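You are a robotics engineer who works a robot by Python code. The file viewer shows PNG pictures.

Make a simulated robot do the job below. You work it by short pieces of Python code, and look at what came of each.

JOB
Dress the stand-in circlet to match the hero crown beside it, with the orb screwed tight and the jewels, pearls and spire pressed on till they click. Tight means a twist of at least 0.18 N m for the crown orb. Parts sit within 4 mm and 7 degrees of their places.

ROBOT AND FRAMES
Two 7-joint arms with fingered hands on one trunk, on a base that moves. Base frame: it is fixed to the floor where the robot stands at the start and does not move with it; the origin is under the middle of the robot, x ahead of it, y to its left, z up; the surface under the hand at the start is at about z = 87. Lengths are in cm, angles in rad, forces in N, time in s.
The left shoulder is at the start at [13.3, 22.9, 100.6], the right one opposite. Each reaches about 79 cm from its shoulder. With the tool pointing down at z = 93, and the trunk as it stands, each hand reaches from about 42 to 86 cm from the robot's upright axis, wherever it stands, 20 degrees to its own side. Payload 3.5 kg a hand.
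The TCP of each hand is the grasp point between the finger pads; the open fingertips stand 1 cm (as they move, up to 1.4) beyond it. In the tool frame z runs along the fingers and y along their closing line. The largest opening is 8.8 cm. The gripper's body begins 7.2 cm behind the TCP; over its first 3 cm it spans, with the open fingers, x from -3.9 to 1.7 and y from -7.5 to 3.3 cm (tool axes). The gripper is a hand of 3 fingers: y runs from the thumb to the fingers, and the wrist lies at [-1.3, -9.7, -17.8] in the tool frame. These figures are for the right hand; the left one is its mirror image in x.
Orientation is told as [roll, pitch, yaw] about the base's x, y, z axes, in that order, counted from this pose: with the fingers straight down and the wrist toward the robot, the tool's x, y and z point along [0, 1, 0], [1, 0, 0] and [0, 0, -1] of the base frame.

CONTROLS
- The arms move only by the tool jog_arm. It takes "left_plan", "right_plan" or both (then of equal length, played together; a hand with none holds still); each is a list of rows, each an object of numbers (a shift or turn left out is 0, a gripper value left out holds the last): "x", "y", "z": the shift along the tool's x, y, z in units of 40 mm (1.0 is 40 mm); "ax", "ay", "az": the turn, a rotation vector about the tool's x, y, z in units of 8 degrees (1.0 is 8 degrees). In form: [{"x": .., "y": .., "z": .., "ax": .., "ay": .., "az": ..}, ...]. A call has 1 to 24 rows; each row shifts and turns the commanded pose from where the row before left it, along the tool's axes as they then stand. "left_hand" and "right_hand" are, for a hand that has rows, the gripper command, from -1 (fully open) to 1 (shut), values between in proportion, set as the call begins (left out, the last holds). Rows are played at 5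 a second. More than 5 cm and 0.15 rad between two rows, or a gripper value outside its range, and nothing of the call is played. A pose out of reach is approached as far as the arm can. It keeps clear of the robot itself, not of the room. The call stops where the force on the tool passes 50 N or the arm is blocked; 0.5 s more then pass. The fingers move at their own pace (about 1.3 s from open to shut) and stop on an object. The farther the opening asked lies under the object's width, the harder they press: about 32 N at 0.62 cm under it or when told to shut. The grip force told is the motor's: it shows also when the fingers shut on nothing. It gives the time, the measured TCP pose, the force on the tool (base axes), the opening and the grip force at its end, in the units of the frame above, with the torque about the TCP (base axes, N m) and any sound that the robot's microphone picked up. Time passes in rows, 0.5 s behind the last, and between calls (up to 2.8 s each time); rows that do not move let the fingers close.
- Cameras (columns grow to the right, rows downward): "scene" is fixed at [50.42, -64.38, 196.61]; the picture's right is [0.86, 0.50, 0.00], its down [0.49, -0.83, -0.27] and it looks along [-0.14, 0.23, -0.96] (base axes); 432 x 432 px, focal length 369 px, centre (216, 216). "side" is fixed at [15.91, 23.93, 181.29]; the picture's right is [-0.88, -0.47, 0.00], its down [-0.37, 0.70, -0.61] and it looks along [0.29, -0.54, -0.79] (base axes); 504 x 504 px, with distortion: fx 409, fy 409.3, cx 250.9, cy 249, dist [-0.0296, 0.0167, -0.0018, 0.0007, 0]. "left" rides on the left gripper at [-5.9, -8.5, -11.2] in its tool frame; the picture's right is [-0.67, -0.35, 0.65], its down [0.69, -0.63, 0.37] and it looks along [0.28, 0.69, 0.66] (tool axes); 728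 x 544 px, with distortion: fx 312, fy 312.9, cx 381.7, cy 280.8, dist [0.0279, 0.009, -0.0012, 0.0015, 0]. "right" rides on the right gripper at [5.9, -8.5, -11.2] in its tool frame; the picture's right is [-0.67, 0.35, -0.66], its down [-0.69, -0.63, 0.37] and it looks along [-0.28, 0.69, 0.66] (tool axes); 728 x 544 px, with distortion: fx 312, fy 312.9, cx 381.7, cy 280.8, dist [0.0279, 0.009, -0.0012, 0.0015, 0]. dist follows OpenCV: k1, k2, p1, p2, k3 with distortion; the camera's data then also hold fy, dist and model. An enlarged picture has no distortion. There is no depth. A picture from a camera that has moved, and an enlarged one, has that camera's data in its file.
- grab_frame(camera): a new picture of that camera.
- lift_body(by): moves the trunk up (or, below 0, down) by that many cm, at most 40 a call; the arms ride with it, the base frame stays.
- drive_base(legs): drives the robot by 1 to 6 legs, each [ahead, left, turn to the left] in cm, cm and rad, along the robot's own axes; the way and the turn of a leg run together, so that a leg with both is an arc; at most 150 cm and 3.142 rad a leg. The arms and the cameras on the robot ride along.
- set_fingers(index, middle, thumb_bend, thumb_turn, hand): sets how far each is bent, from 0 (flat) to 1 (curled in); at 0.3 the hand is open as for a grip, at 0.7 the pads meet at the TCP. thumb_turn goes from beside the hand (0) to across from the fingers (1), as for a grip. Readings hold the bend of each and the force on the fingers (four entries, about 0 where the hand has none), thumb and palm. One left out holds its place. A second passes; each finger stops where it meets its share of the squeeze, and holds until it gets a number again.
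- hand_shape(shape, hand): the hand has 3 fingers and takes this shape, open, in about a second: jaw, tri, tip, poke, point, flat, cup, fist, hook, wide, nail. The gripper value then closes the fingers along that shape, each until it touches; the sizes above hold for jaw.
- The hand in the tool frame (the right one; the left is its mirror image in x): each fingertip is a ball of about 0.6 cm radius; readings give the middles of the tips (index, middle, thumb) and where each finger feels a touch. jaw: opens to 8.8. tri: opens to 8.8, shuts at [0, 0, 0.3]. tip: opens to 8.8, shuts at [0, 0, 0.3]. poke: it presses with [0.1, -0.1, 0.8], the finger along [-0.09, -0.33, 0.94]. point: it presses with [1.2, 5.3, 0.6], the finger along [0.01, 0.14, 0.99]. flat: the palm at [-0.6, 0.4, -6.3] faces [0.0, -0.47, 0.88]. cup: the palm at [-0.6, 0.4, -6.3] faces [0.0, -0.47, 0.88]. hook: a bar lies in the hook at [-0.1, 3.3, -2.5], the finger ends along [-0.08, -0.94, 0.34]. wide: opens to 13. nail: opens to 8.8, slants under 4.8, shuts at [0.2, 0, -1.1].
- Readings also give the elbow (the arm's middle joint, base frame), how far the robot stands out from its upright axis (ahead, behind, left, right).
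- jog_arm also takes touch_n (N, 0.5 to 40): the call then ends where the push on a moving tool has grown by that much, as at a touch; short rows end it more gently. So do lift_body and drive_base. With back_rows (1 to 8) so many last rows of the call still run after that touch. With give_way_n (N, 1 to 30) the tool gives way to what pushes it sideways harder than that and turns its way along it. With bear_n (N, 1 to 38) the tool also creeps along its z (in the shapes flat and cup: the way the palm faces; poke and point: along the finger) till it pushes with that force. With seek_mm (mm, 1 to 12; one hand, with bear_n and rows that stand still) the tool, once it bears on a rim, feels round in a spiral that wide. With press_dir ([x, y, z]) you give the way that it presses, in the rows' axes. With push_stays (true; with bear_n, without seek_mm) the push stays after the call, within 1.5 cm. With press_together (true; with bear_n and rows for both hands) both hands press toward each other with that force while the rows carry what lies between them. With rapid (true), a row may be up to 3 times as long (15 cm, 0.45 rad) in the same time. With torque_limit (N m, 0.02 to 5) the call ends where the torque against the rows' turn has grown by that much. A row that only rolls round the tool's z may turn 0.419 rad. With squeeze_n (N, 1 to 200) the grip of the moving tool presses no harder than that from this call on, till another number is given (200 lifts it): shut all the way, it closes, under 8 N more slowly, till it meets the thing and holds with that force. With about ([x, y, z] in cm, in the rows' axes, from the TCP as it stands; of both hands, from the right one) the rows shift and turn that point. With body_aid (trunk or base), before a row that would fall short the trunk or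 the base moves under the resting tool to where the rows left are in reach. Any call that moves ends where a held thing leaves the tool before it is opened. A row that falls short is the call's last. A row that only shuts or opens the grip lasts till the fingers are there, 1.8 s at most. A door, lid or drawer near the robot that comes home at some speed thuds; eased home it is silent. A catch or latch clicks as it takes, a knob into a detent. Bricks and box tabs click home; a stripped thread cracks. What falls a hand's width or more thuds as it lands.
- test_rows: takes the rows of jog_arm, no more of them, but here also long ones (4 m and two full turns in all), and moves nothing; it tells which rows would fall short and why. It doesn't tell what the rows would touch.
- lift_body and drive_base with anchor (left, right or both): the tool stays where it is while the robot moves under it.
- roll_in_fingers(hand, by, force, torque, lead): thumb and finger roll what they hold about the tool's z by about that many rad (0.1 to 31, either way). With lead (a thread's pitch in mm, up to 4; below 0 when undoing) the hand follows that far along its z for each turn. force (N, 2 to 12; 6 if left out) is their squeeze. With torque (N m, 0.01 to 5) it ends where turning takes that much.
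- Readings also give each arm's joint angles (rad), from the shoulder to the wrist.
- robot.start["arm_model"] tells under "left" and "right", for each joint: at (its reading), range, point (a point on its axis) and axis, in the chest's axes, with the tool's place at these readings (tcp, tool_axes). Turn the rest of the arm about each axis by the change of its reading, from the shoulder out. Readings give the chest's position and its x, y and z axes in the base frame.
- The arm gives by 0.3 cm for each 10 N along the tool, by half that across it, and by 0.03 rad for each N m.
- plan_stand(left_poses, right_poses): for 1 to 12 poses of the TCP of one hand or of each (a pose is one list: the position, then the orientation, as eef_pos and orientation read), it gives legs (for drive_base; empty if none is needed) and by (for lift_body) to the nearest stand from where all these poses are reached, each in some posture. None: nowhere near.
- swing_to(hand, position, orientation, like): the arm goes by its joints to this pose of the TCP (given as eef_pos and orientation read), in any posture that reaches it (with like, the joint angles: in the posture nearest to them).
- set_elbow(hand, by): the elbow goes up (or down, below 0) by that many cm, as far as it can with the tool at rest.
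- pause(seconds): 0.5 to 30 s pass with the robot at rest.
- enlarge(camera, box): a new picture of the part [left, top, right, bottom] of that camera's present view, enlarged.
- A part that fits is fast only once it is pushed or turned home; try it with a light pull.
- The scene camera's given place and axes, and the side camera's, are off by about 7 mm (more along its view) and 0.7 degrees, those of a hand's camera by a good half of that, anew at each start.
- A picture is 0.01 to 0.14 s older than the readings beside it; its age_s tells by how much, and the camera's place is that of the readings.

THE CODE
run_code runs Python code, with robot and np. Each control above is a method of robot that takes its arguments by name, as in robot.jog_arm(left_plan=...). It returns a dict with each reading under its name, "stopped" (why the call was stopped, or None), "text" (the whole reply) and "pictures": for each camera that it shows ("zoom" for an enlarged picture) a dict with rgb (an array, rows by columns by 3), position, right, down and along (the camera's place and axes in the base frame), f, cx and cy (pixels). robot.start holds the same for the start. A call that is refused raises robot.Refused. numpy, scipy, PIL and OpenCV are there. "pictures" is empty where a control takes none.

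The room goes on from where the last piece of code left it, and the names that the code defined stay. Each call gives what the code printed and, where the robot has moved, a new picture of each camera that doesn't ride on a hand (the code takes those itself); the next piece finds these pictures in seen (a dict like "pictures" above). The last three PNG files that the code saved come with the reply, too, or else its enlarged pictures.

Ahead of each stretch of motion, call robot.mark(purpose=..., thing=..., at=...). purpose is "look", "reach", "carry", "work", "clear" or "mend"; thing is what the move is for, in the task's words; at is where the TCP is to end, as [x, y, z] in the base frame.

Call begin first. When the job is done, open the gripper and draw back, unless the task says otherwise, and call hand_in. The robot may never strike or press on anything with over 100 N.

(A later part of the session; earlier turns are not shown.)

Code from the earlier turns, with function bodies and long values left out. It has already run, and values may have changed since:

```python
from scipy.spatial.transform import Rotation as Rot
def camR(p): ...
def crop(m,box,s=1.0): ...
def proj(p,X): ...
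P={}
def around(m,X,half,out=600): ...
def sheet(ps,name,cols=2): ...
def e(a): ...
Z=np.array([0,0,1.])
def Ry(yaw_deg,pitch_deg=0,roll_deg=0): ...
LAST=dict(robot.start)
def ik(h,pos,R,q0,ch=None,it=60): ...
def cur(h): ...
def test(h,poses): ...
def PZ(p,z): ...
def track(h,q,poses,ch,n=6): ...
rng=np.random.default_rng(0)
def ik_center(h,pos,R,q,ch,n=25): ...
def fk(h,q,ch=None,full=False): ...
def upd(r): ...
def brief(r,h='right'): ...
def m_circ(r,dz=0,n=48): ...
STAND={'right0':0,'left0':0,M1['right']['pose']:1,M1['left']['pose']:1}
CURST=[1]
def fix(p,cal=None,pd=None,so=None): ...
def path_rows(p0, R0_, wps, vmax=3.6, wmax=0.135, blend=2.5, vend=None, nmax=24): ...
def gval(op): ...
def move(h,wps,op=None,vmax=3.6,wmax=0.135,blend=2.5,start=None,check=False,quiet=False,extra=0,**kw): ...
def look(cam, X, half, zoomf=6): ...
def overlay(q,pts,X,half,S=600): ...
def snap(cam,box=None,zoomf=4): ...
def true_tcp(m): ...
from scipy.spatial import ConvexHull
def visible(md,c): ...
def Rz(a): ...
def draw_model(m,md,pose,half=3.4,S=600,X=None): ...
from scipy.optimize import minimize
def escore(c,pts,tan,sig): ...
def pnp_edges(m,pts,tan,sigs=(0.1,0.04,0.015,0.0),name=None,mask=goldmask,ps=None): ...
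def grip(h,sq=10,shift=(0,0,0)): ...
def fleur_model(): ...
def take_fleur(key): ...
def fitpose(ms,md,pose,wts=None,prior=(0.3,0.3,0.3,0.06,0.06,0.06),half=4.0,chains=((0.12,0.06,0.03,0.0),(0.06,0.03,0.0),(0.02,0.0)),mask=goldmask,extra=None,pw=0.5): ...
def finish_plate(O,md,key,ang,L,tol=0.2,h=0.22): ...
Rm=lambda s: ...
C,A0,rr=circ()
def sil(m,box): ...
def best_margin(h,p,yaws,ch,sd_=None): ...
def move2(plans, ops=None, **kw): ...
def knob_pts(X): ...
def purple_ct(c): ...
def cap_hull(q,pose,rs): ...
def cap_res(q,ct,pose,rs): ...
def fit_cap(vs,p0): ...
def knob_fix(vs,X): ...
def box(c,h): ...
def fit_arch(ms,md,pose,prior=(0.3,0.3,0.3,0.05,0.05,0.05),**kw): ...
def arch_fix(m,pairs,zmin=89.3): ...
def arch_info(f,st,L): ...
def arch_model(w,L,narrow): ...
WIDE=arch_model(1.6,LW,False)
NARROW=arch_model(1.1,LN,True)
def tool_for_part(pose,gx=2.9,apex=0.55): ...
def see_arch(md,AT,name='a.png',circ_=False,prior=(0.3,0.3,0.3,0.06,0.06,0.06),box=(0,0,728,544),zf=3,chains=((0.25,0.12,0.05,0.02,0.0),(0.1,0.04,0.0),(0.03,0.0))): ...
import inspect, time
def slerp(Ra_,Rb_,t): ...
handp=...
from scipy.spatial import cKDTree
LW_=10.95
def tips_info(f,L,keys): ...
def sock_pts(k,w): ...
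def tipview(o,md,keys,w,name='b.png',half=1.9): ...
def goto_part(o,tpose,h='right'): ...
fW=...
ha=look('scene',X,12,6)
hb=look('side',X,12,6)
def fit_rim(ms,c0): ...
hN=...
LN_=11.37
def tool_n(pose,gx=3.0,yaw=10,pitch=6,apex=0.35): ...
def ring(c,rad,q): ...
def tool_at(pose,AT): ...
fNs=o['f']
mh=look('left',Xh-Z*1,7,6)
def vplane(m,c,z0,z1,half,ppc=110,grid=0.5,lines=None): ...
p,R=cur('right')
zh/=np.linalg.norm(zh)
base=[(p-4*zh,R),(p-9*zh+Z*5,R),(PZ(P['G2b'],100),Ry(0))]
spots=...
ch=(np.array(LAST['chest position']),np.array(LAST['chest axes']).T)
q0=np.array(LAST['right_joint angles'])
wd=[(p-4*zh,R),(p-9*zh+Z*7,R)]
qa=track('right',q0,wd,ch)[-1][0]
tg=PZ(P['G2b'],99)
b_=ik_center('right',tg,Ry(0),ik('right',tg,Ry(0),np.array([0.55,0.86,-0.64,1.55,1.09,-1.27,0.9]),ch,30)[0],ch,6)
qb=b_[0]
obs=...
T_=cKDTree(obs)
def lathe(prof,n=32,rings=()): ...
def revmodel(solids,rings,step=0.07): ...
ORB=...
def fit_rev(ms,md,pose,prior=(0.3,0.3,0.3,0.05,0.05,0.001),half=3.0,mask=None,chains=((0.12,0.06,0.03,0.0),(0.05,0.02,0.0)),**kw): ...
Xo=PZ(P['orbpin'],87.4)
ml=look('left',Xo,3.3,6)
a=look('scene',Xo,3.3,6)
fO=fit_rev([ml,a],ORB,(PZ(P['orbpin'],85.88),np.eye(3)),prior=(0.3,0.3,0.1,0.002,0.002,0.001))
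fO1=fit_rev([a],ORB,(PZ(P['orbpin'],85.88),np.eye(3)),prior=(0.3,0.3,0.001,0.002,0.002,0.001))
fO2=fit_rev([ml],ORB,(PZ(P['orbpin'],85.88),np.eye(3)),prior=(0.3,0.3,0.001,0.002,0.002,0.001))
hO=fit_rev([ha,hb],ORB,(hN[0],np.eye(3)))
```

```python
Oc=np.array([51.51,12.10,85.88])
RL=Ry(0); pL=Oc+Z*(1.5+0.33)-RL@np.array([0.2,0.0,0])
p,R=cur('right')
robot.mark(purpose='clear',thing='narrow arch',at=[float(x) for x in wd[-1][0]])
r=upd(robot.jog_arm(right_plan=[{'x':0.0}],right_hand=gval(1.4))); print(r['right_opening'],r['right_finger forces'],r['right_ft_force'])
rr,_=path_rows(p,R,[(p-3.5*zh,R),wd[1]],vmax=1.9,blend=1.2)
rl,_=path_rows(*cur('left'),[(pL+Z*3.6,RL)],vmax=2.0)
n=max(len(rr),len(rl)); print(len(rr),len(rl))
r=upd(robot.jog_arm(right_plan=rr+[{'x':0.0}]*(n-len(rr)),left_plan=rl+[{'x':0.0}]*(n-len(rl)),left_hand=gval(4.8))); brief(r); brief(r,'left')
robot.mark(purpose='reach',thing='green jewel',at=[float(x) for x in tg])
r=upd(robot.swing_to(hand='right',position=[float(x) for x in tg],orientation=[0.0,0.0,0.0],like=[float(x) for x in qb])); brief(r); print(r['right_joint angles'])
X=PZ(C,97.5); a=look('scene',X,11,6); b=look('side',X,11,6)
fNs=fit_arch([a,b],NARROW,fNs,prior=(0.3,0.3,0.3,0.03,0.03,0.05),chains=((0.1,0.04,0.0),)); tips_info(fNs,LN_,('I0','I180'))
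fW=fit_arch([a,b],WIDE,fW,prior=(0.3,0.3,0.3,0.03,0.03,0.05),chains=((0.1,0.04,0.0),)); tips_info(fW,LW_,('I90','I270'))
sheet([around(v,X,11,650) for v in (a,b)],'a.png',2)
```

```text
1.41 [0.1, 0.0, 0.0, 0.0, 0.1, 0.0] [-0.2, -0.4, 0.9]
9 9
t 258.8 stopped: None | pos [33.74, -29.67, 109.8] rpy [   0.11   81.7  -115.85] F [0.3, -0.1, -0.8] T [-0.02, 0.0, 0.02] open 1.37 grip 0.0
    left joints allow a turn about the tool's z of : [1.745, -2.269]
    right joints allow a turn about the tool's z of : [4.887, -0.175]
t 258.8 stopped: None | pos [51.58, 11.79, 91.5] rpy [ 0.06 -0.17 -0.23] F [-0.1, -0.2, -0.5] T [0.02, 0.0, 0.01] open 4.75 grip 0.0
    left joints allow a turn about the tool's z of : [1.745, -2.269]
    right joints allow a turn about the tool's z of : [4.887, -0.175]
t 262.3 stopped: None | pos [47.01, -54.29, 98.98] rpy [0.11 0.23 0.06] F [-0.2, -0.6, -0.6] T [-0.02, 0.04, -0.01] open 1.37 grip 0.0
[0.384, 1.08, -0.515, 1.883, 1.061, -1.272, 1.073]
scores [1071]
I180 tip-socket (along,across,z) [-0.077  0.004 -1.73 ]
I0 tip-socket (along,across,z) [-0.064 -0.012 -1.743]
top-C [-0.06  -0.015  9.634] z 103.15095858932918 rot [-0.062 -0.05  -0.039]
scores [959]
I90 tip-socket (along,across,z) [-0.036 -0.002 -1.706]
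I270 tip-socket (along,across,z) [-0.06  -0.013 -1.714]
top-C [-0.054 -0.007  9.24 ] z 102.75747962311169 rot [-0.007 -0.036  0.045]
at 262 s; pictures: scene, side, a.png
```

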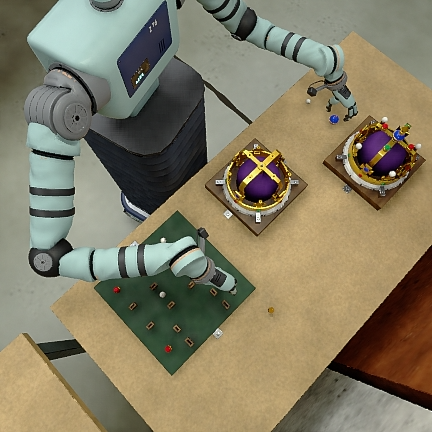

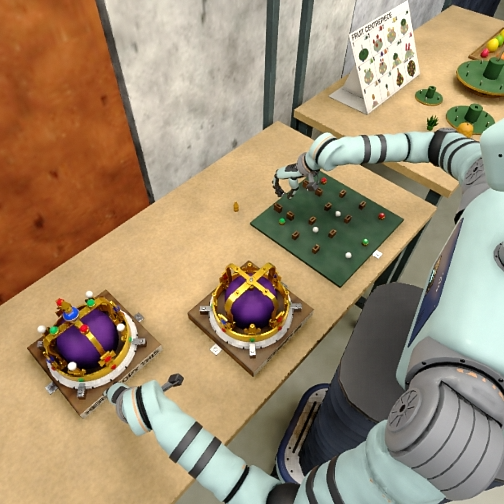

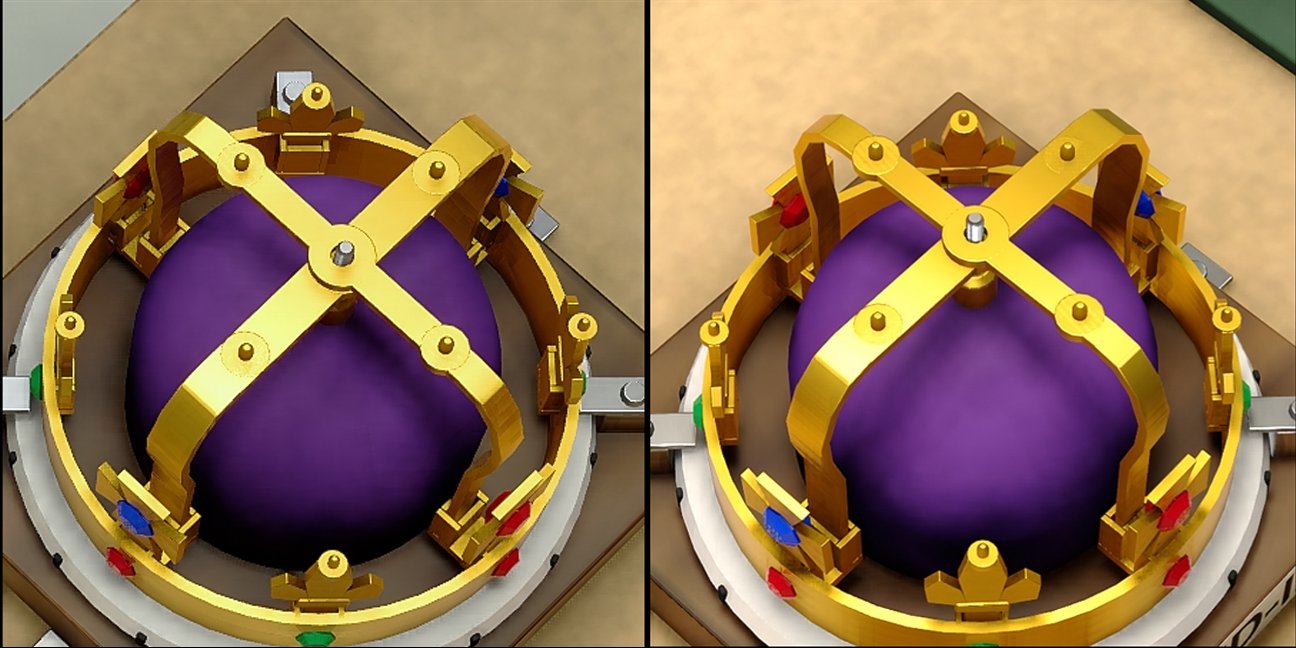

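```python
ml=snap('left',[0,0,728,544],3); STAND.setdefault(ml['pose'],CURST[0]); stl=true_tcp(ml); print(stl[0],cur('left')[0],LAST['left_fingertips'])
a=look('scene',Oc+Z*3.5,5,6)
fO=fit_rev([ml,a],ORB,(Oc,np.eye(3)),prior=(0.3,0.3,0.3,0.002,0.002,0.001)); print(fO[0])
tp=np.array(LAST['left_fingertips'])@stl[1].T+stl[0]
X=Oc+Z*3.8
def tips_overlay(v,tp,X,half=5,S=750,extra=None):
    q=fix(v); pts=np.vstack([ring(c,0.6,q) for c in tp]+([extra] if extra is not None else [])); return overlay(q,pts,X,half,S)[0]
sheet([tips_overlay(v,tp,X,extra=ORB['pts']+fO[0]) for v in (ml,a)],'a.png',2)
```

```text
[51.6   11.791 91.556] [51.62 11.8  91.53] [[-0.49, 2.97, 0.38], [0.94, 2.99, 0.26], [0.03, -3.06, 0.28]]
scores [619, 619]
[51.498 11.967 86.039]
at 262 s; pictures: a.png
```

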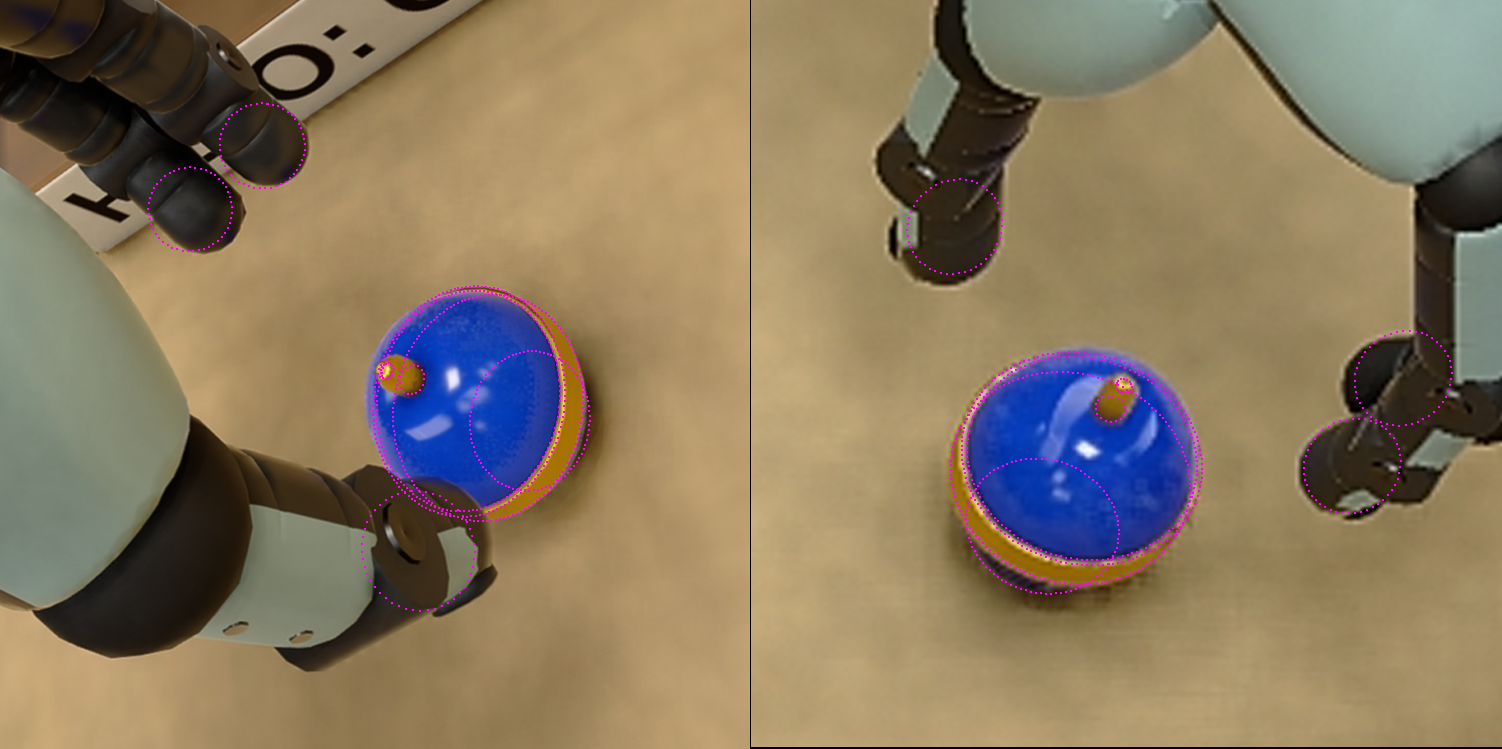

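```python
p,R=cur('left'); tgt=p+np.array([-0.09,-0.02,-3.63])
robot.mark(purpose='reach',thing='orb',at=[float(x) for x in tgt])
r=move('left',[(tgt,R)],vmax=1.3)
def see_rev(h,md,guess,half=3.2,name='a.png',circ_=None,prior=(0.3,0.3,0.3,0.08,0.08,0.001),cams=('scene','side'),tips=True,extra=None,**kw):
    m=snap(h,[0,0,728,544],3); STAND.setdefault(m['pose'],CURST[0])
    if circ_ is not None: pnp_edges(m,*circ_(m),ps=(0.12,0.002))
    st_=true_tcp(m)
    if guess[0].shape==(3,) and len(guess)==3: guess=(st_[0]+st_[1]@guess[0],st_[1]@guess[1])
    X=md['pts'].mean(0)@guess[1].T+guess[0]; vs=[m]+[look(c,X,half+1.2,6) for c in cams]
    f_=fit_rev(vs,md,guess,prior=prior,half=half,**kw); T_=(st_[1].T@(f_[0]-st_[0]),st_[1].T@f_[1],'tool')
    tp=(np.array(LAST[h+'_fingertips'])+[0,0,TIPZ[h]])@st_[1].T+st_[0]
    print('part',f_[0],'tilt deg',np.degrees(f_[1][:2,2]).round(1),'| in tool',T_[0],'tilt',np.degrees(T_[1][:2,2]).round(1),'| tips in part',((tp-f_[0])@f_[1]).round(2).tolist(),'st-cur',st_[0]-cur(h)[0])
    ims=[]
    for v in vs:
        q=fix(v); vis=visible(md,f_[1].T@(q['position']-f_[0])); pts=[md['pts'][vis]@f_[1].T+f_[0]]+([ring(c,0.6,q)[::2] for c in tp] if tips else [])+([extra] if extra is not None else [])
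        ims.append(overlay(q,np.vstack(pts),X,half,480)[0])
    sheet(ims,name,3)
    return dict(m=m,vs=vs,st=st_,f=f_,tool=T_)
TIPZ={'left':0.1,'right':0.22}
o=see_rev('left',ORB,(Oc,np.eye(3)),prior=(0.3,0.3,0.3,0.002,0.002,0.001),cams=('scene',),half=3.8)
```

```text
t 263.8 stopped: None | pos [51.4, 11.66, 87.69] rpy [ 0.06 -0.17 -0.23] F [0.6, -0.1, 0.6] T [0.0, 0.02, -0.01] open 4.75 grip 0.1
    left joints allow a turn about the tool's z of : [1.571, -2.094]
   rows 5 err [-0.13 -0.12 -0.21] deg [0. 0. 0.] q [0.286, 0.435, -0.08, 1.445, 0.714, -1.215, 0.456] tips [[-0.49, 2.97, 0.38], [0.94, 2.99, 0.26], [0.03, -3.06, 0.28]]
scores [559, 559]
part [51.533 12.172 85.841] tilt deg [-0.1 -0. ] | in tool [0.426 0.089 1.914] tilt [0.1 0.2] | tips in part [[2.87, -0.93, 1.44], [2.9, 0.5, 1.57], [-3.16, -0.39, 1.52]] st-cur [0.032 0.084 0.063]
at 264 s; pictures: scene, side, a.png
```

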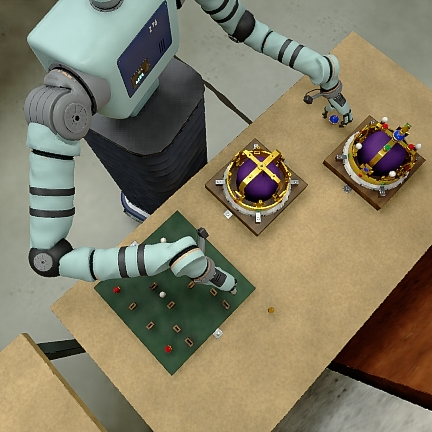

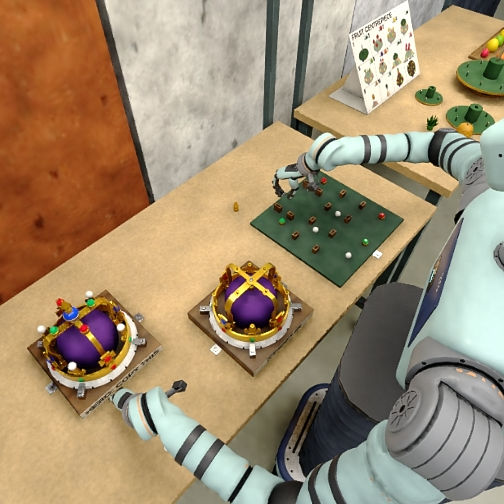

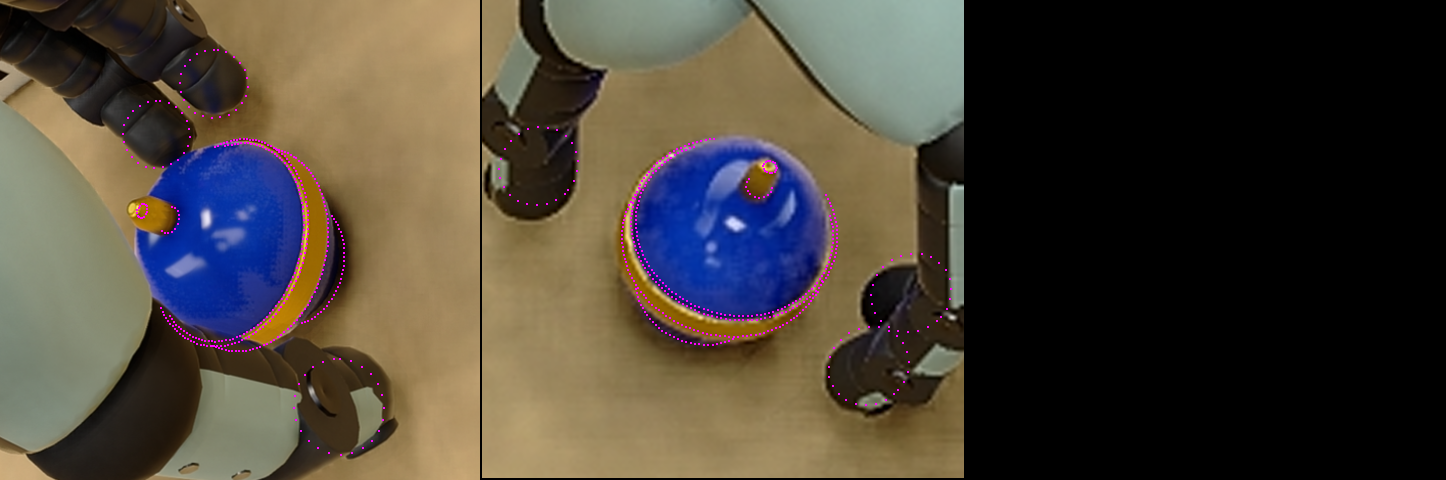

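```python
r=grip('left',sq=14,shift=(0.2,0.1,0))
ORB=revmodel([[(1.0,0),(1.34,0.7),(1.52,1.25),(1.52,1.75),(1.35,2.25),(1.05,2.65),(0.6,2.92),(0.2,3.0)],[(1.6,1.25),(1.6,1.75)],[(0.19,3.0),(0.19,3.4),(0.1,3.62)]],[(1.61,1.25),(1.61,1.75),(1.55,1.76),(1.01,0),(0.2,3.03),(0.105,3.63)])
o=see_rev('left',ORB,(Oc,np.eye(3)),cams=('scene',),half=3.0)
```

```text
grip: F [0.39, -0.25, 0.49] [1.0, -1.0, 1.4] open 2.25 grip 14.1 ff [7.9, 5.9, 0.0, 0.0, 13.6, 0.1] touch [[-0.28, 1.42, 0.35], [0.78, 1.39, 0.36], [-0.05, -1.58, 0.23]] tips [[-0.47, 1.72, 0.37], [1.04, 1.8, 0.36], [-0.01, -2.0, 0.34]] None
scores [452, 451]
part [51.674 12.315 85.902] tilt deg [-3.3 -2.7] | in tool [0.376 0.212 1.989] tilt [-2.6 -3. ] | tips in part [[1.58, -0.78, 1.48], [1.67, 0.73, 1.41], [-2.13, -0.31, 1.68]] st-cur [0.03  0.115 0.108]
at 266 s; pictures: scene, side, a.png
```

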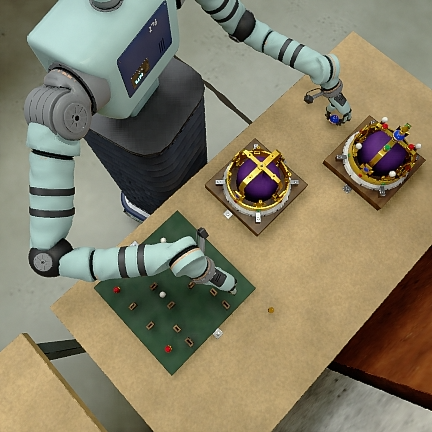

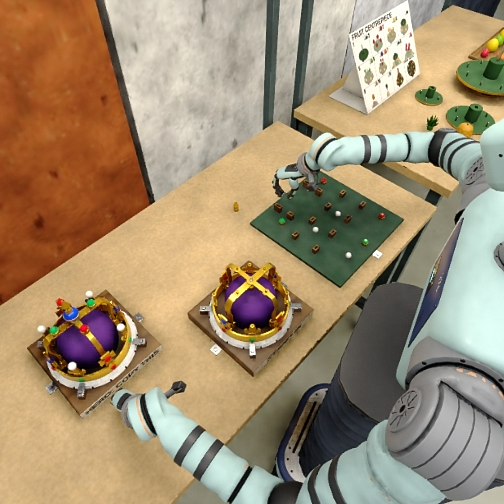

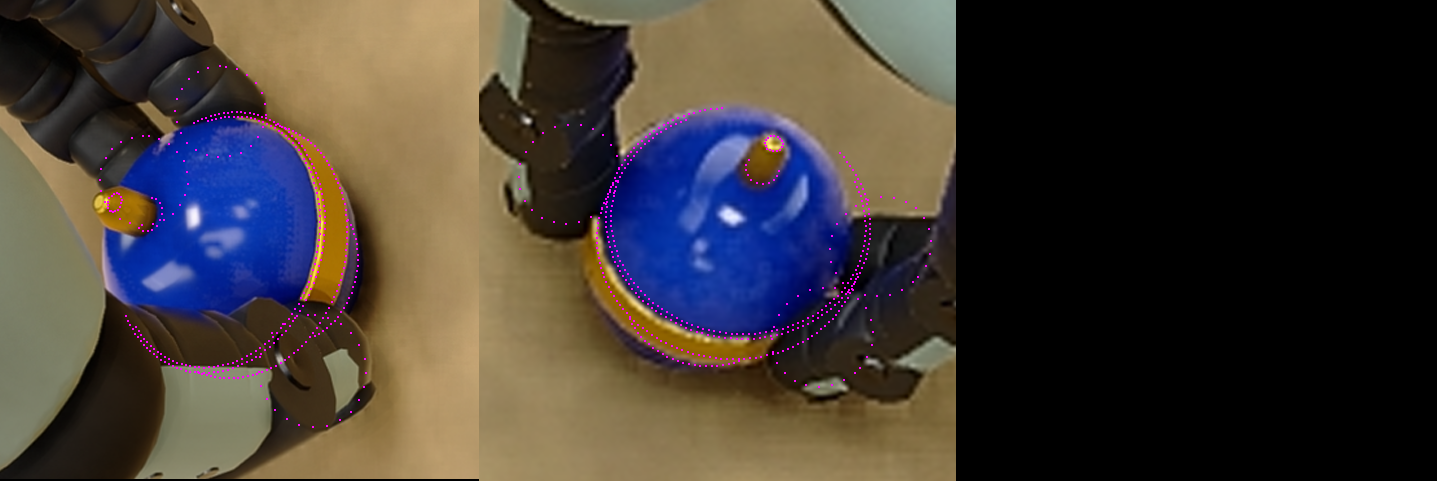

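```python
def RM(profs,rings,step=0.05,sil=None):
    md=revmodel(profs,rings,step); md['profs']=profs if sil is None else sil; md['step']=step; return md
def rev_edges(md,c):
    pts=[md['pts']];tan=[md['tan']]; rho=np.hypot(c[0],c[1]); ph=np.arctan2(c[1],c[0])
    for prof in md['profs']:
        prof=np.array(prof,float); seg=np.diff(prof,axis=0); nrm=np.stack([seg[:,1],-seg[:,0]],1); nrm/=np.linalg.norm(nrm,axis=1)[:,None]
        for sgn in (1,-1):
            cur_=[]
            for i in range(len(seg)):
                nr,nz=nrm[i]
                if abs(nr)<1e-6: continue
                k=(nr*prof[i,0]-nz*(c[2]-prof[i,1]))/(nr*rho)
                if abs(k)>1:
                    if cur_ and abs(k)<50: cur_.append((prof[i,0],ph+(0 if k>0 else sgn*np.pi),prof[i,1]))
                    continue
                a_=ph+sgn*np.arccos(k); cur_+=[(prof[i,0],a_,prof[i,1]),(prof[i+1,0],a_,prof[i+1,1])]
            for A,B in zip(cur_[:-1],cur_[1:]):
                A=np.array(A);B=np.array(B); L=np.hypot(np.hypot(A[0]-B[0],A[2]-B[2]),A[0]*(A[1]-B[1])); n=int(round(L/md['step']))
                if n<1: continue
                t=np.linspace(0,1,n+1)[:,None]; S_=A+(B-A)*t; X=np.stack([(S_[:,0]+0.004)*np.cos(S_[:,1]),(S_[:,0]+0.004)*np.sin(S_[:,1]),S_[:,2]],1)
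                d=np.diff(X,axis=0); pts.append((X[1:]+X[:-1])/2); tan.append(d/np.linalg.norm(d,axis=1)[:,None])
    pts=np.concatenate(pts);tan=np.concatenate(tan); v=visible(dict(pts=pts,parts=md['parts']),c); return pts[v],tan[v]
def prep2(m,X,half,ppc=70,q=None):
    q=q or fix(m); d=(X-q['position'])@q['along']; uv=proj(q,X); h=half*q['f']/d*1.15
    s=min(1.0,ppc/(q['f']/d)); c=crop(q,[uv[0]-h,uv[1]-h,uv[0]+h,uv[1]+h],s); c['ppc']=c['f']/d
    c['im']=np.sqrt(c['rgb'].astype(np.float32)+10); c['R']=camR(c); c['g']={}; c['mask']=np.ones(c['rgb'].shape[:2],np.float32); return c
def fitrev(ms,md,pose,prior=(0.3,0.3,0.3,0.06,0.06),half=2.6,chains=((0.1,0.05,0.025,0.0),(0.04,0.02,0.0)),occ=None,wts=None,free=None,quiet=False):
    # free: list of (view index, sigma) -> that view's camera may shift
    p0,R0_=pose; cen=np.array([0,0,md.get('cz',md['pts'][:,2].mean())]); cs=[prep2(m,p0+R0_@cen,half) for m in ms]; wts=wts or [1]*len(ms); free=free or []
    pr=np.r_[prior,[s for i,s in free for _ in range(3)]]; sc=np.minimum(np.r_[[0.1]*3,[0.05]*2,[0.1]*(3*len(free))],pr); N=len(pr)
    def ps(x):
        x=x*sc; R=R0_@Rot.from_rotvec([x[3],x[4],0]).as_matrix(); return p0+R0_@(cen+x[:3])-R@cen,R
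    def offs(x):
        o_=[np.zeros(3) for _ in cs]
        for j,(i,s) in enumerate(free): o_[i]=(x*sc)[5+3*j:8+3*j]
        return o_
    outs=[]
    for sigs in chains:
        x=np.zeros(N)
        for sig in sigs:
            p,R=ps(x); ed=[]
            for c in cs:
                a_,t_=rev_edges(md,R.T@(c['position']-p))
                if occ is not None: k=occ(a_@R.T+p,c['position']); a_,t_=a_[k],t_[k]
                ed.append((a_,t_))
            def f(x):
                p,R=ps(x); s=sum(w*escore(c,a_@R.T+p-of,t_@R.T,sig) for c,(a_,t_),w,of in zip(cs,ed,wts,offs(x)))
                return -s*(1+sig*25)+1.0*np.sum((x*sc/pr)**2)
            best=None
            for k in range(3):
                x1=x+(rng.normal(size=N)*(sig*10+0.15) if k else 0)
                s=minimize(f,x1,method='Nelder-Mead',options=dict(initial_simplex=x1+np.vstack([np.zeros(N),np.eye(N)*(sig*10+0.25)]),xatol=0.02,fatol=0.02,maxfev=150*N))
                if best is None or s.fun<best.fun: best=s
            x=best.x
        outs.append((best.fun,x))
    fun,x=min(outs,key=lambda o:o[0]); fitrev.score=-fun; fitrev.offs=offs(x)
    if not quiet: print('scores',[round(-o[0]) for o in outs],[o.round(2).tolist() for o in offs(x) if o.any()])
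    return ps(x)
def draw_rev(v,md,pose,half=2.6,S=480,off=0,extra=None,occ=None):
    q=fix(v); p,R=pose; a_,_=rev_edges(md,R.T@(q['position']-p)); pts=a_@R.T+p
    if occ is not None: pts=pts[occ(pts,q['position'])]
    pts=pts-off
    return overlay(q,pts if extra is None else np.vstack([pts,extra]),p+R[:,2]*md.get('cz',md['pts'][:,2].mean()),half,S)[0]
def orbmd(rb=1.62,z0=1.25,z1=1.75,rs=1.55,zp=3.62,zb=3.02):
    body=[(1.03,0),(1.1,0.3),(1.33,0.72),(rs-0.03,1.2),(rs,1.5)]+[(rs*np.cos(t),1.5+rs*np.sin(t)) for t in np.radians([18,36,54,72])]+[(0.2,zb)]
    md=RM([body,[(rb,z0),(rb,z1)],[(0.2,zb),(0.2,zp-0.27),(0.11,zp)]],[(rb+.004,z0),(rb+.004,z1),(rs-0.01,z1+0.01),(0.205,zb+0.01),(0.112,zp+0.003)]); md['cz']=1.7; return md
ORB=orbmd()
m1=o['m']; a1=o['vs'][1]
fa=fitrev([m1],ORB,(Oc,np.eye(3))); print(fa[0],np.degrees(fa[1][:2,2]))
fb=fitrev([a1],ORB,(Oc,np.eye(3)),prior=(0.3,0.3,0.01,0.06,0.06)); print(fb[0],np.degrees(fb[1][:2,2]))
fc=fitrev([ml],ORB,(Oc,np.eye(3))); print(fc[0],np.degrees(fc[1][:2,2]))
fd=fitrev([mh],ORB,(hN[0],np.eye(3))); print(fd[0],np.degrees(fd[1][:2,2]))
sheet([draw_rev(m1,ORB,fa,S=600),draw_rev(a1,ORB,fb,S=600),draw_rev(ml,ORB,fc,S=600),draw_rev(mh,ORB,fd,S=600)],'a.png',2)
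```

```text
scores [310, 310] []
[51.687 12.302 85.828] [-2.689 -1.048]
scores [513, 513] []
[51.509 11.966 85.882] [-1.08   2.809]
scores [451, 454] []
[51.504 12.001 86.048] [-0.328 -0.998]
scores [379, 379] []
[ 69.189   4.705 103.134] [-3.488  0.691]
at 266 s; pictures: a.png
```

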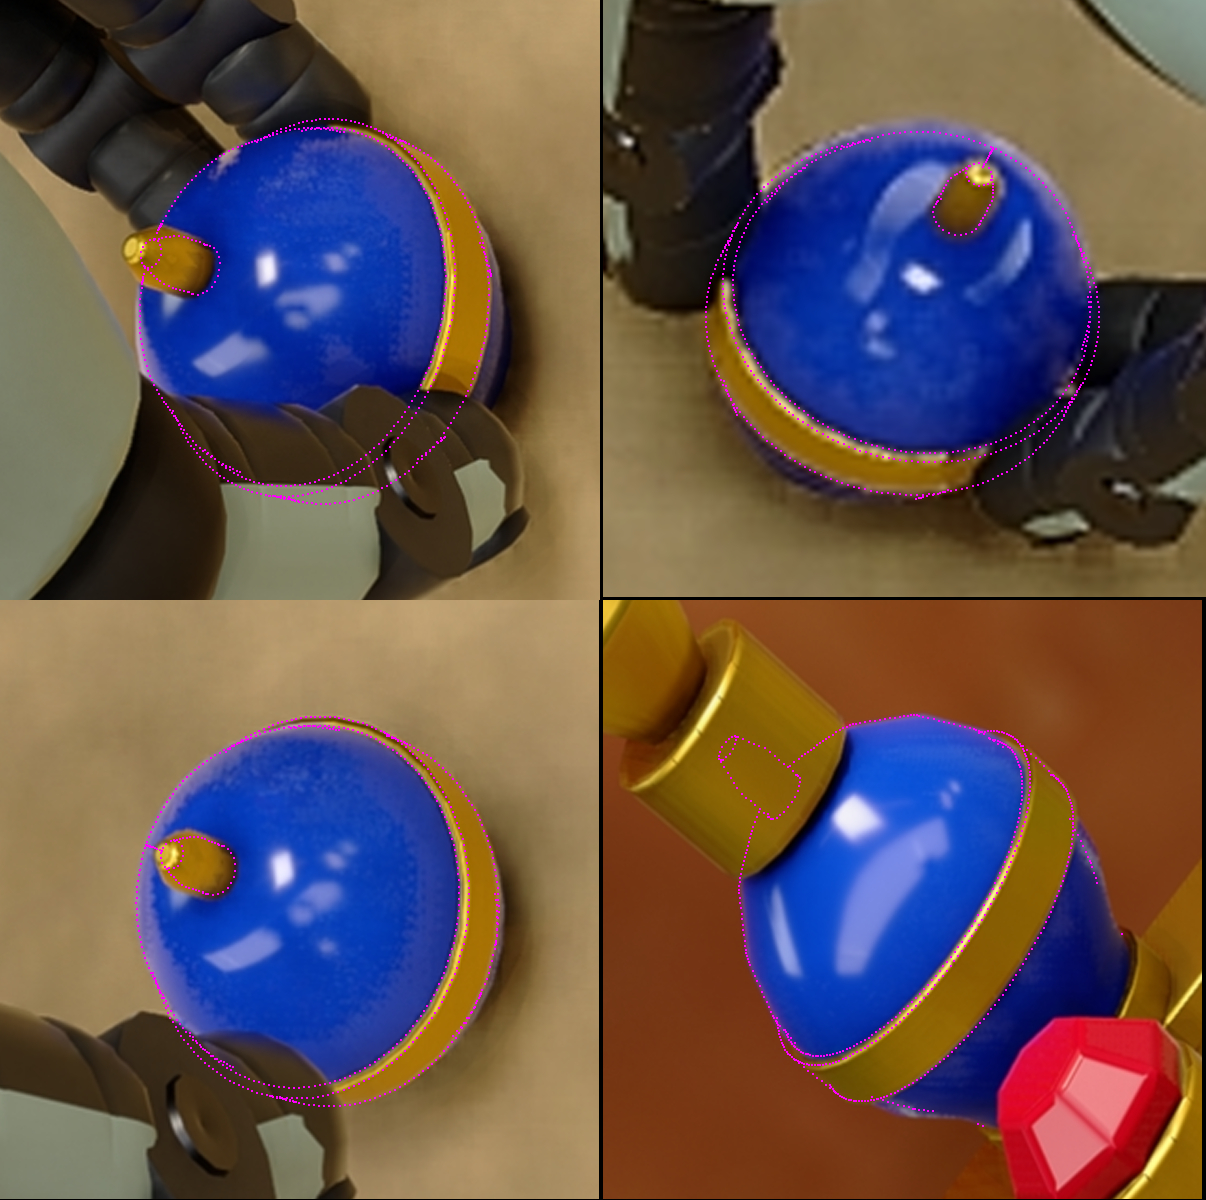

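```python
def RM(profs,rings,step=0.05,cz=None):
    # each profile segment is its own convex solid, slightly inset, so concave outlines stay visible
    solids=[]
    for pr_ in profs:
        for A,B in zip(pr_[:-1],pr_[1:]):
            if abs(A[1]-B[1])>0.02: solids.append([(max(A[0]-0.004,0.01),A[1]-0.013),(max(B[0]-0.004,0.01),B[1]+0.013)])
    md=revmodel([],rings,step); md['profs']=profs; md['step']=step; md['parts']=[]
    t=np.linspace(0,2*np.pi,24,endpoint=False)
    for (r0,z0),(r1,z1) in solids:
        sl=(r1-r0)/(z1-z0); nn=np.hypot(1,sl); H=np.stack([np.cos(t)/nn,np.sin(t)/nn,0*t-sl/nn,0*t+(sl*z0-r0*0.995)/nn],1)
        md['parts'].append(dict(H=np.vstack([H,[0,0,1,-z1],[0,0,-1,z0]])))
    md['cz']=cz if cz is not None else md['pts'][:,2].mean(); return md
def orbmd(v):
    z0,z1,zb,zp,rp,rt,zt,r1,r2,r3,r4,r5=v; rb=1.62
    body=[(1.04,0),(1.1,0.3),(r5,0.75),(r1,z0),(r1,z1),(r2,2.1),(r3,2.5),(r4,2.85),(rp,zb)]
    return RM([body,[(rb,z0),(rb,z1)],[(rp,zb),(rp,zt),(rt,zp)]],[(rb+.004,z0),(rb+.004,z1),(r1+0.004,z1+0.015),(rp+0.006,zb+0.015),(rt+0.004,zp+0.015)],cz=1.7)
def refine(mdf,v0,views,half=2.6,dv=0.04,rounds=(0.03,0.015,0.0,0.0)):
    v=np.array(v0,float); md=mdf(v); ps_=[np.array(p_) for m_,p_ in views]; cs=[prep2(m_,p_+Z*md['cz'],half,90) for m_,p_ in views]
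    def sc(v,sig):
        md=mdf(v); return sum(escore(c,*(lambda a_,t_:(a_+p_,t_))(*rev_edges(md,c['position']-p_)),sig)/np.sqrt(1) for c,p_ in zip(cs,ps_))
    for sig in rounds:
        md=mdf(v)
        for i,c in enumerate(cs):
            a_,t_=rev_edges(md,c['position']-ps_[i]); s=minimize(lambda x:-escore(c,a_+ps_[i]+x,t_,sig)+np.sum((x/0.2)**2),np.zeros(3),method='Nelder-Mead',options=dict(initial_simplex=np.vstack([np.zeros(3),np.eye(3)*0.05]),xatol=0.002,fatol=0.02)); ps_[i]=ps_[i]+s.x
        for j in range(len(v)):
            ds=np.linspace(-2,2,9)*dv*(1 if sig>0.01 else 0.5); ss=[sc(v+np.eye(len(v))[j]*d,sig)-((v[j]+d-v0[j])/0.08)**2*0.5 for d in ds]; v[j]+=ds[int(np.argmax(ss))]
        print(sig,v.round(3),round(max(ss)))
    return v,ps_
ml0=look('left',Oc+Z*1.7,3.3,6) if False else None
views=[(ml,fc[0]),(mh,hN[0]+[0,0.1,-0.05]),(m1,np.array([51.55,12.22,85.88])),(a1,Oc)]
t0=time.time(); vO,ps_=refine(orbmd,[1.25,1.75,3.08,3.7,0.22,0.12,3.45,1.54,1.44,1.2,0.78,1.33],views); print(time.time()-t0,ps_)
ORB=orbmd(vO)
sheet([draw_rev(v[0],ORB,(p_,np.eye(3)),S=600) for v,p_ in zip(views,ps_)],'a.png',2)
```

```text
0.03 [1.27 1.75 3.02 3.72 0.24 0.14 3.51 1.62 1.36 1.12 0.86 1.37] 1770
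0.015 [1.25 1.77 3.08 3.74 0.24 0.1  3.57 1.62 1.28 1.1  0.86 1.37] 2030
0.0 [1.23 1.78 3.09 3.74 0.25 0.11 3.57 1.62 1.24 1.09 0.84 1.36] 2225
0.0 [1.23 1.78 3.09 3.74 0.25 0.11 3.57 1.62 1.2  1.05 0.84 1.37] 2296
18.683261156082153 [array([51.799, 12.187, 85.476]), array([ 69.635,   4.605, 102.858]), array([51.69 , 12.365, 85.677]), array([51.48 , 12.886, 84.724])]
at 266 s; pictures: a.png
```

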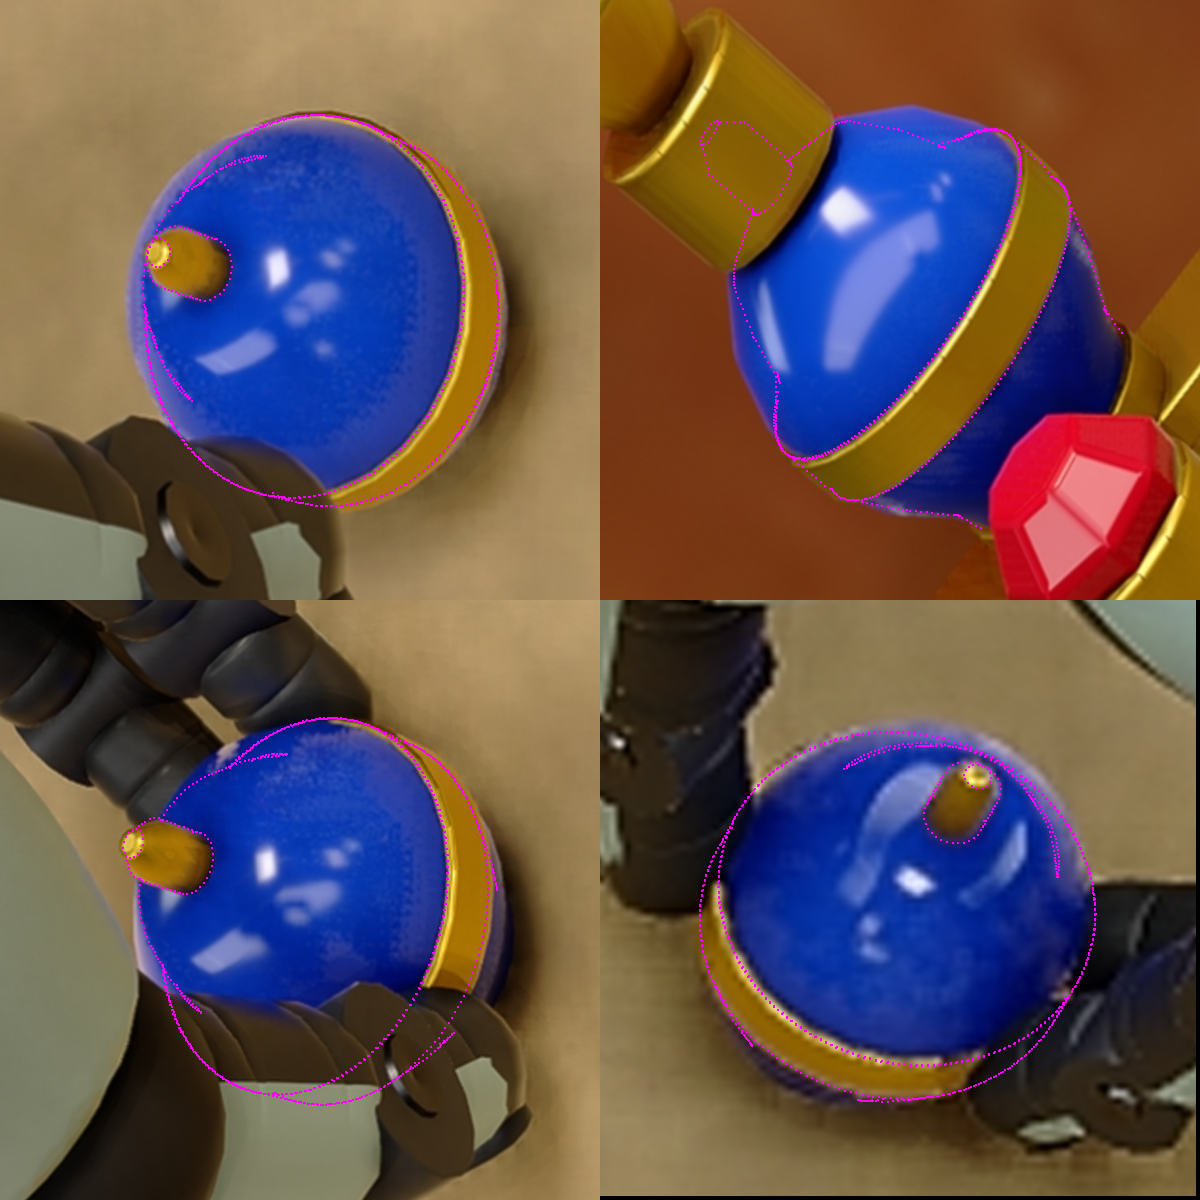

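```python
def orbmd2(rb=1.62,z0=1.26,z1=1.78,rs=1.55,zc=1.53,zb=3.07,zp=3.7,rp=0.235):
    body=[(1.05,0),(1.1,0.3),(1.36,0.76),(rs-0.025,z0),(rs-0.02,z1)]+[(rs*np.cos(t),zc+rs*np.sin(t)) for t in np.radians([20,32,44,56,68])]+[(rp,zb)]
    return RM([body,[(rb,z0),(rb,z1)],[(rp,zb),(rp,zp-0.24),(0.11,zp)]],[(rb+.004,z0),(rb+.004,z1),(rs-0.012,z1+0.015),(rp+0.006,zb+0.015),(0.114,zp+0.015)],cz=1.7)
ORB=orbmd2()
def occ_fingers(h,st_,tips):
    # capsules along the last finger links, in the world
    caps=[]
    for i,t_ in enumerate(np.array(tips,float)):
        t_=t_+[0,0,TIPZ[h]]; s=-1 if i==2 else 1
        chain=[t_,t_+[0,s*0.35,-1.3],t_+[0,s*0.9,-3.2],t_+[0,s*1.0,-5.5]]; rad=[0.68,0.85,1.0 if i<2 else 1.15]
        for A,B,r_ in zip(chain[:-1],chain[1:],rad):
            for u_ in np.linspace(0,1,5): caps.append(np.r_[st_[0]+st_[1]@(A+(B-A)*u_),r_])
    caps=np.array(caps)
    def occ(pts,c):
        d=c-pts; L=np.linalg.norm(d,axis=1); d=d/L[:,None]; w=caps[None,:,:3]-pts[:,None]; t=(w*d[:,None]).sum(2); dist2=(w*w).sum(2)-t*t
        return ~((t>-0.1)&(dist2<caps[None,:,3]**2)).any(1)
    return occ
oc=occ_fingers('left',o['st'],LAST['left_fingertips'])
fa=fitrev([m1],ORB,(Oc+[0.05,0.1,0],np.eye(3)),occ=oc); print(fa[0],np.degrees(fa[1][:2,2]))
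fb=fitrev([a1],ORB,(Oc,np.eye(3)),prior=(0.3,0.3,0.01,0.06,0.06),occ=oc); print(fb[0],np.degrees(fb[1][:2,2]))
fc=fitrev([ml],ORB,(Oc,np.eye(3))); print(fc[0],np.degrees(fc[1][:2,2]))
fd=fitrev([mh],ORB,(hN[0],np.eye(3))); print(fd[0],np.degrees(fd[1][:2,2]))
fe=fitrev([m1,a1],ORB,(Oc,np.eye(3)),occ=oc,free=[(0,0.15)]); print(fe[0],np.degrees(fe[1][:2,2]))
sheet([draw_rev(m1,ORB,fa,S=600,occ=oc),draw_rev(a1,ORB,fb,S=600,occ=oc),draw_rev(ml,ORB,fc,S=600),draw_rev(mh,ORB,fd,S=600)],'a.png',2)
```

```text
scores [292, 293] []
[51.38  12.163 86.05 ] [-0.1   -0.471]
scores [458, 458] []
[51.526 12.111 85.88 ] [-1.086 -0.453]
scores [494, 492] []
[51.535 12.013 85.994] [-0.833 -1.03 ]
scores [378, 378] []
[ 69.364   4.679 103.053] [-3.794  0.424]
scores [745, 746] [[0.09, -0.04, -0.19]]
[51.496 12.134 85.854] [-0.41  -0.626]
at 266 s; pictures: a.png
```

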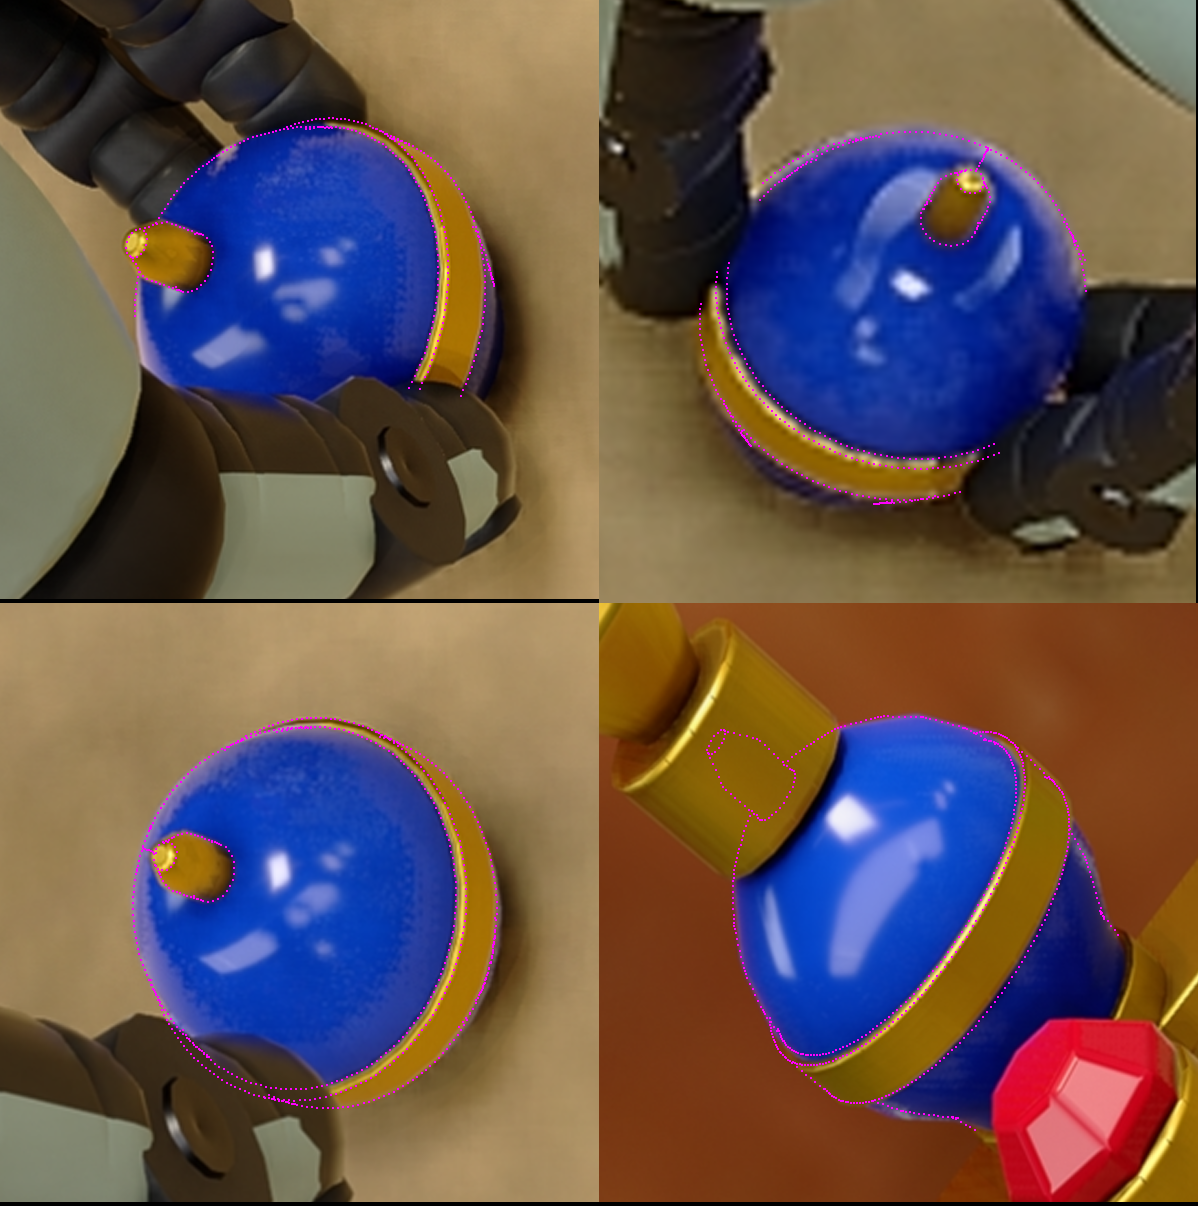

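```python
X=PZ(C,99.5); a=look('scene',X,11.5,6); b=look('side',X,11.5,6); cA,cB=a,b
def pinmd(rd,th=0.0,rp=0.235,zp=0.62): 
    rings=[(rp+0.006,0.015),(0.114,zp+0.015),(rd+0.004,0.0)]
    return RM([[(rp,0),(rp,zp-0.24),(0.11,zp)]],rings,step=0.03,cz=0.2)
STUD=RM([[(0.28,0),(0.28,0.62),(0.19,0.78)]],[(0.195,0.795),(0.37,0),(1.1,0)],step=0.03,cz=0.3)
PINS={}; ims=[]
spots={'stud':(PZ(C,103.15),STUD),'g-':(fW[0]-4.5*fW[1][:,0],pinmd(0.88)),'g+':(fW[0]+4.5*fW[1][:,0],pinmd(0.88)),'r+':(fNs[0]-4.5*fNs[1][:,0],pinmd(0.85)),'r-':(fNs[0]+4.5*fNs[1][:,0],pinmd(0.85))}
for a_ in (45,135,225,315): spots['p%d'%a_]=(PZ(P['S%d'%a_]-{135:0.2,315:0.25}.get(a_,0)*e(A0+a_),97.44),pinmd(0.5))
for k,(X,md) in spots.items():
    f_=fitrev([a,b],md,(X,np.eye(3)),prior=(0.2,0.2,0.15,0.001,0.001),half=1.4,quiet=True); PINS[k]=f_[0]
    print(k,f_[0],'rel C',Rz(A0).T@(f_[0]-C),'r %.2f'%np.hypot(*(f_[0]-C)[:2]),round(fitrev.score))
    ims+=[draw_rev(v,md,f_,1.3,300) for v in (a,b)]
sheet(ims,'a.png',6)
```

```text
stud [ 40.287 -21.923 103.159] rel C [-0.037 -0.02   9.642] r 0.04 662
g- [ 39.177 -26.312 102.663] rel C [ 0.006 -4.547  9.145] r 4.55 382
g+ [ 41.472 -17.632 102.668] rel C [0.016 4.431 9.151] r 4.43 412
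r+ [ 44.612 -23.067 103.126] rel C [ 4.436 -0.025  9.609] r 4.44 439
r- [ 35.918 -20.762 103.071] rel C [-4.557 -0.01   9.554] r 4.56 454
p45 [ 47.907 -17.54   97.462] rel C [6.216 6.158 3.945] r 8.75 399
p135 [ 36.02  -14.557  97.456] rel C [-6.038  6.017  3.939] r 8.52 457
p225 [ 32.91  -26.276  97.445] rel C [-6.063 -6.108  3.927] r 8.61 391
p315 [ 44.647 -29.245  97.449] rel C [ 6.043 -5.991  3.932] r 8.51 459
at 266 s; pictures: a.png
```

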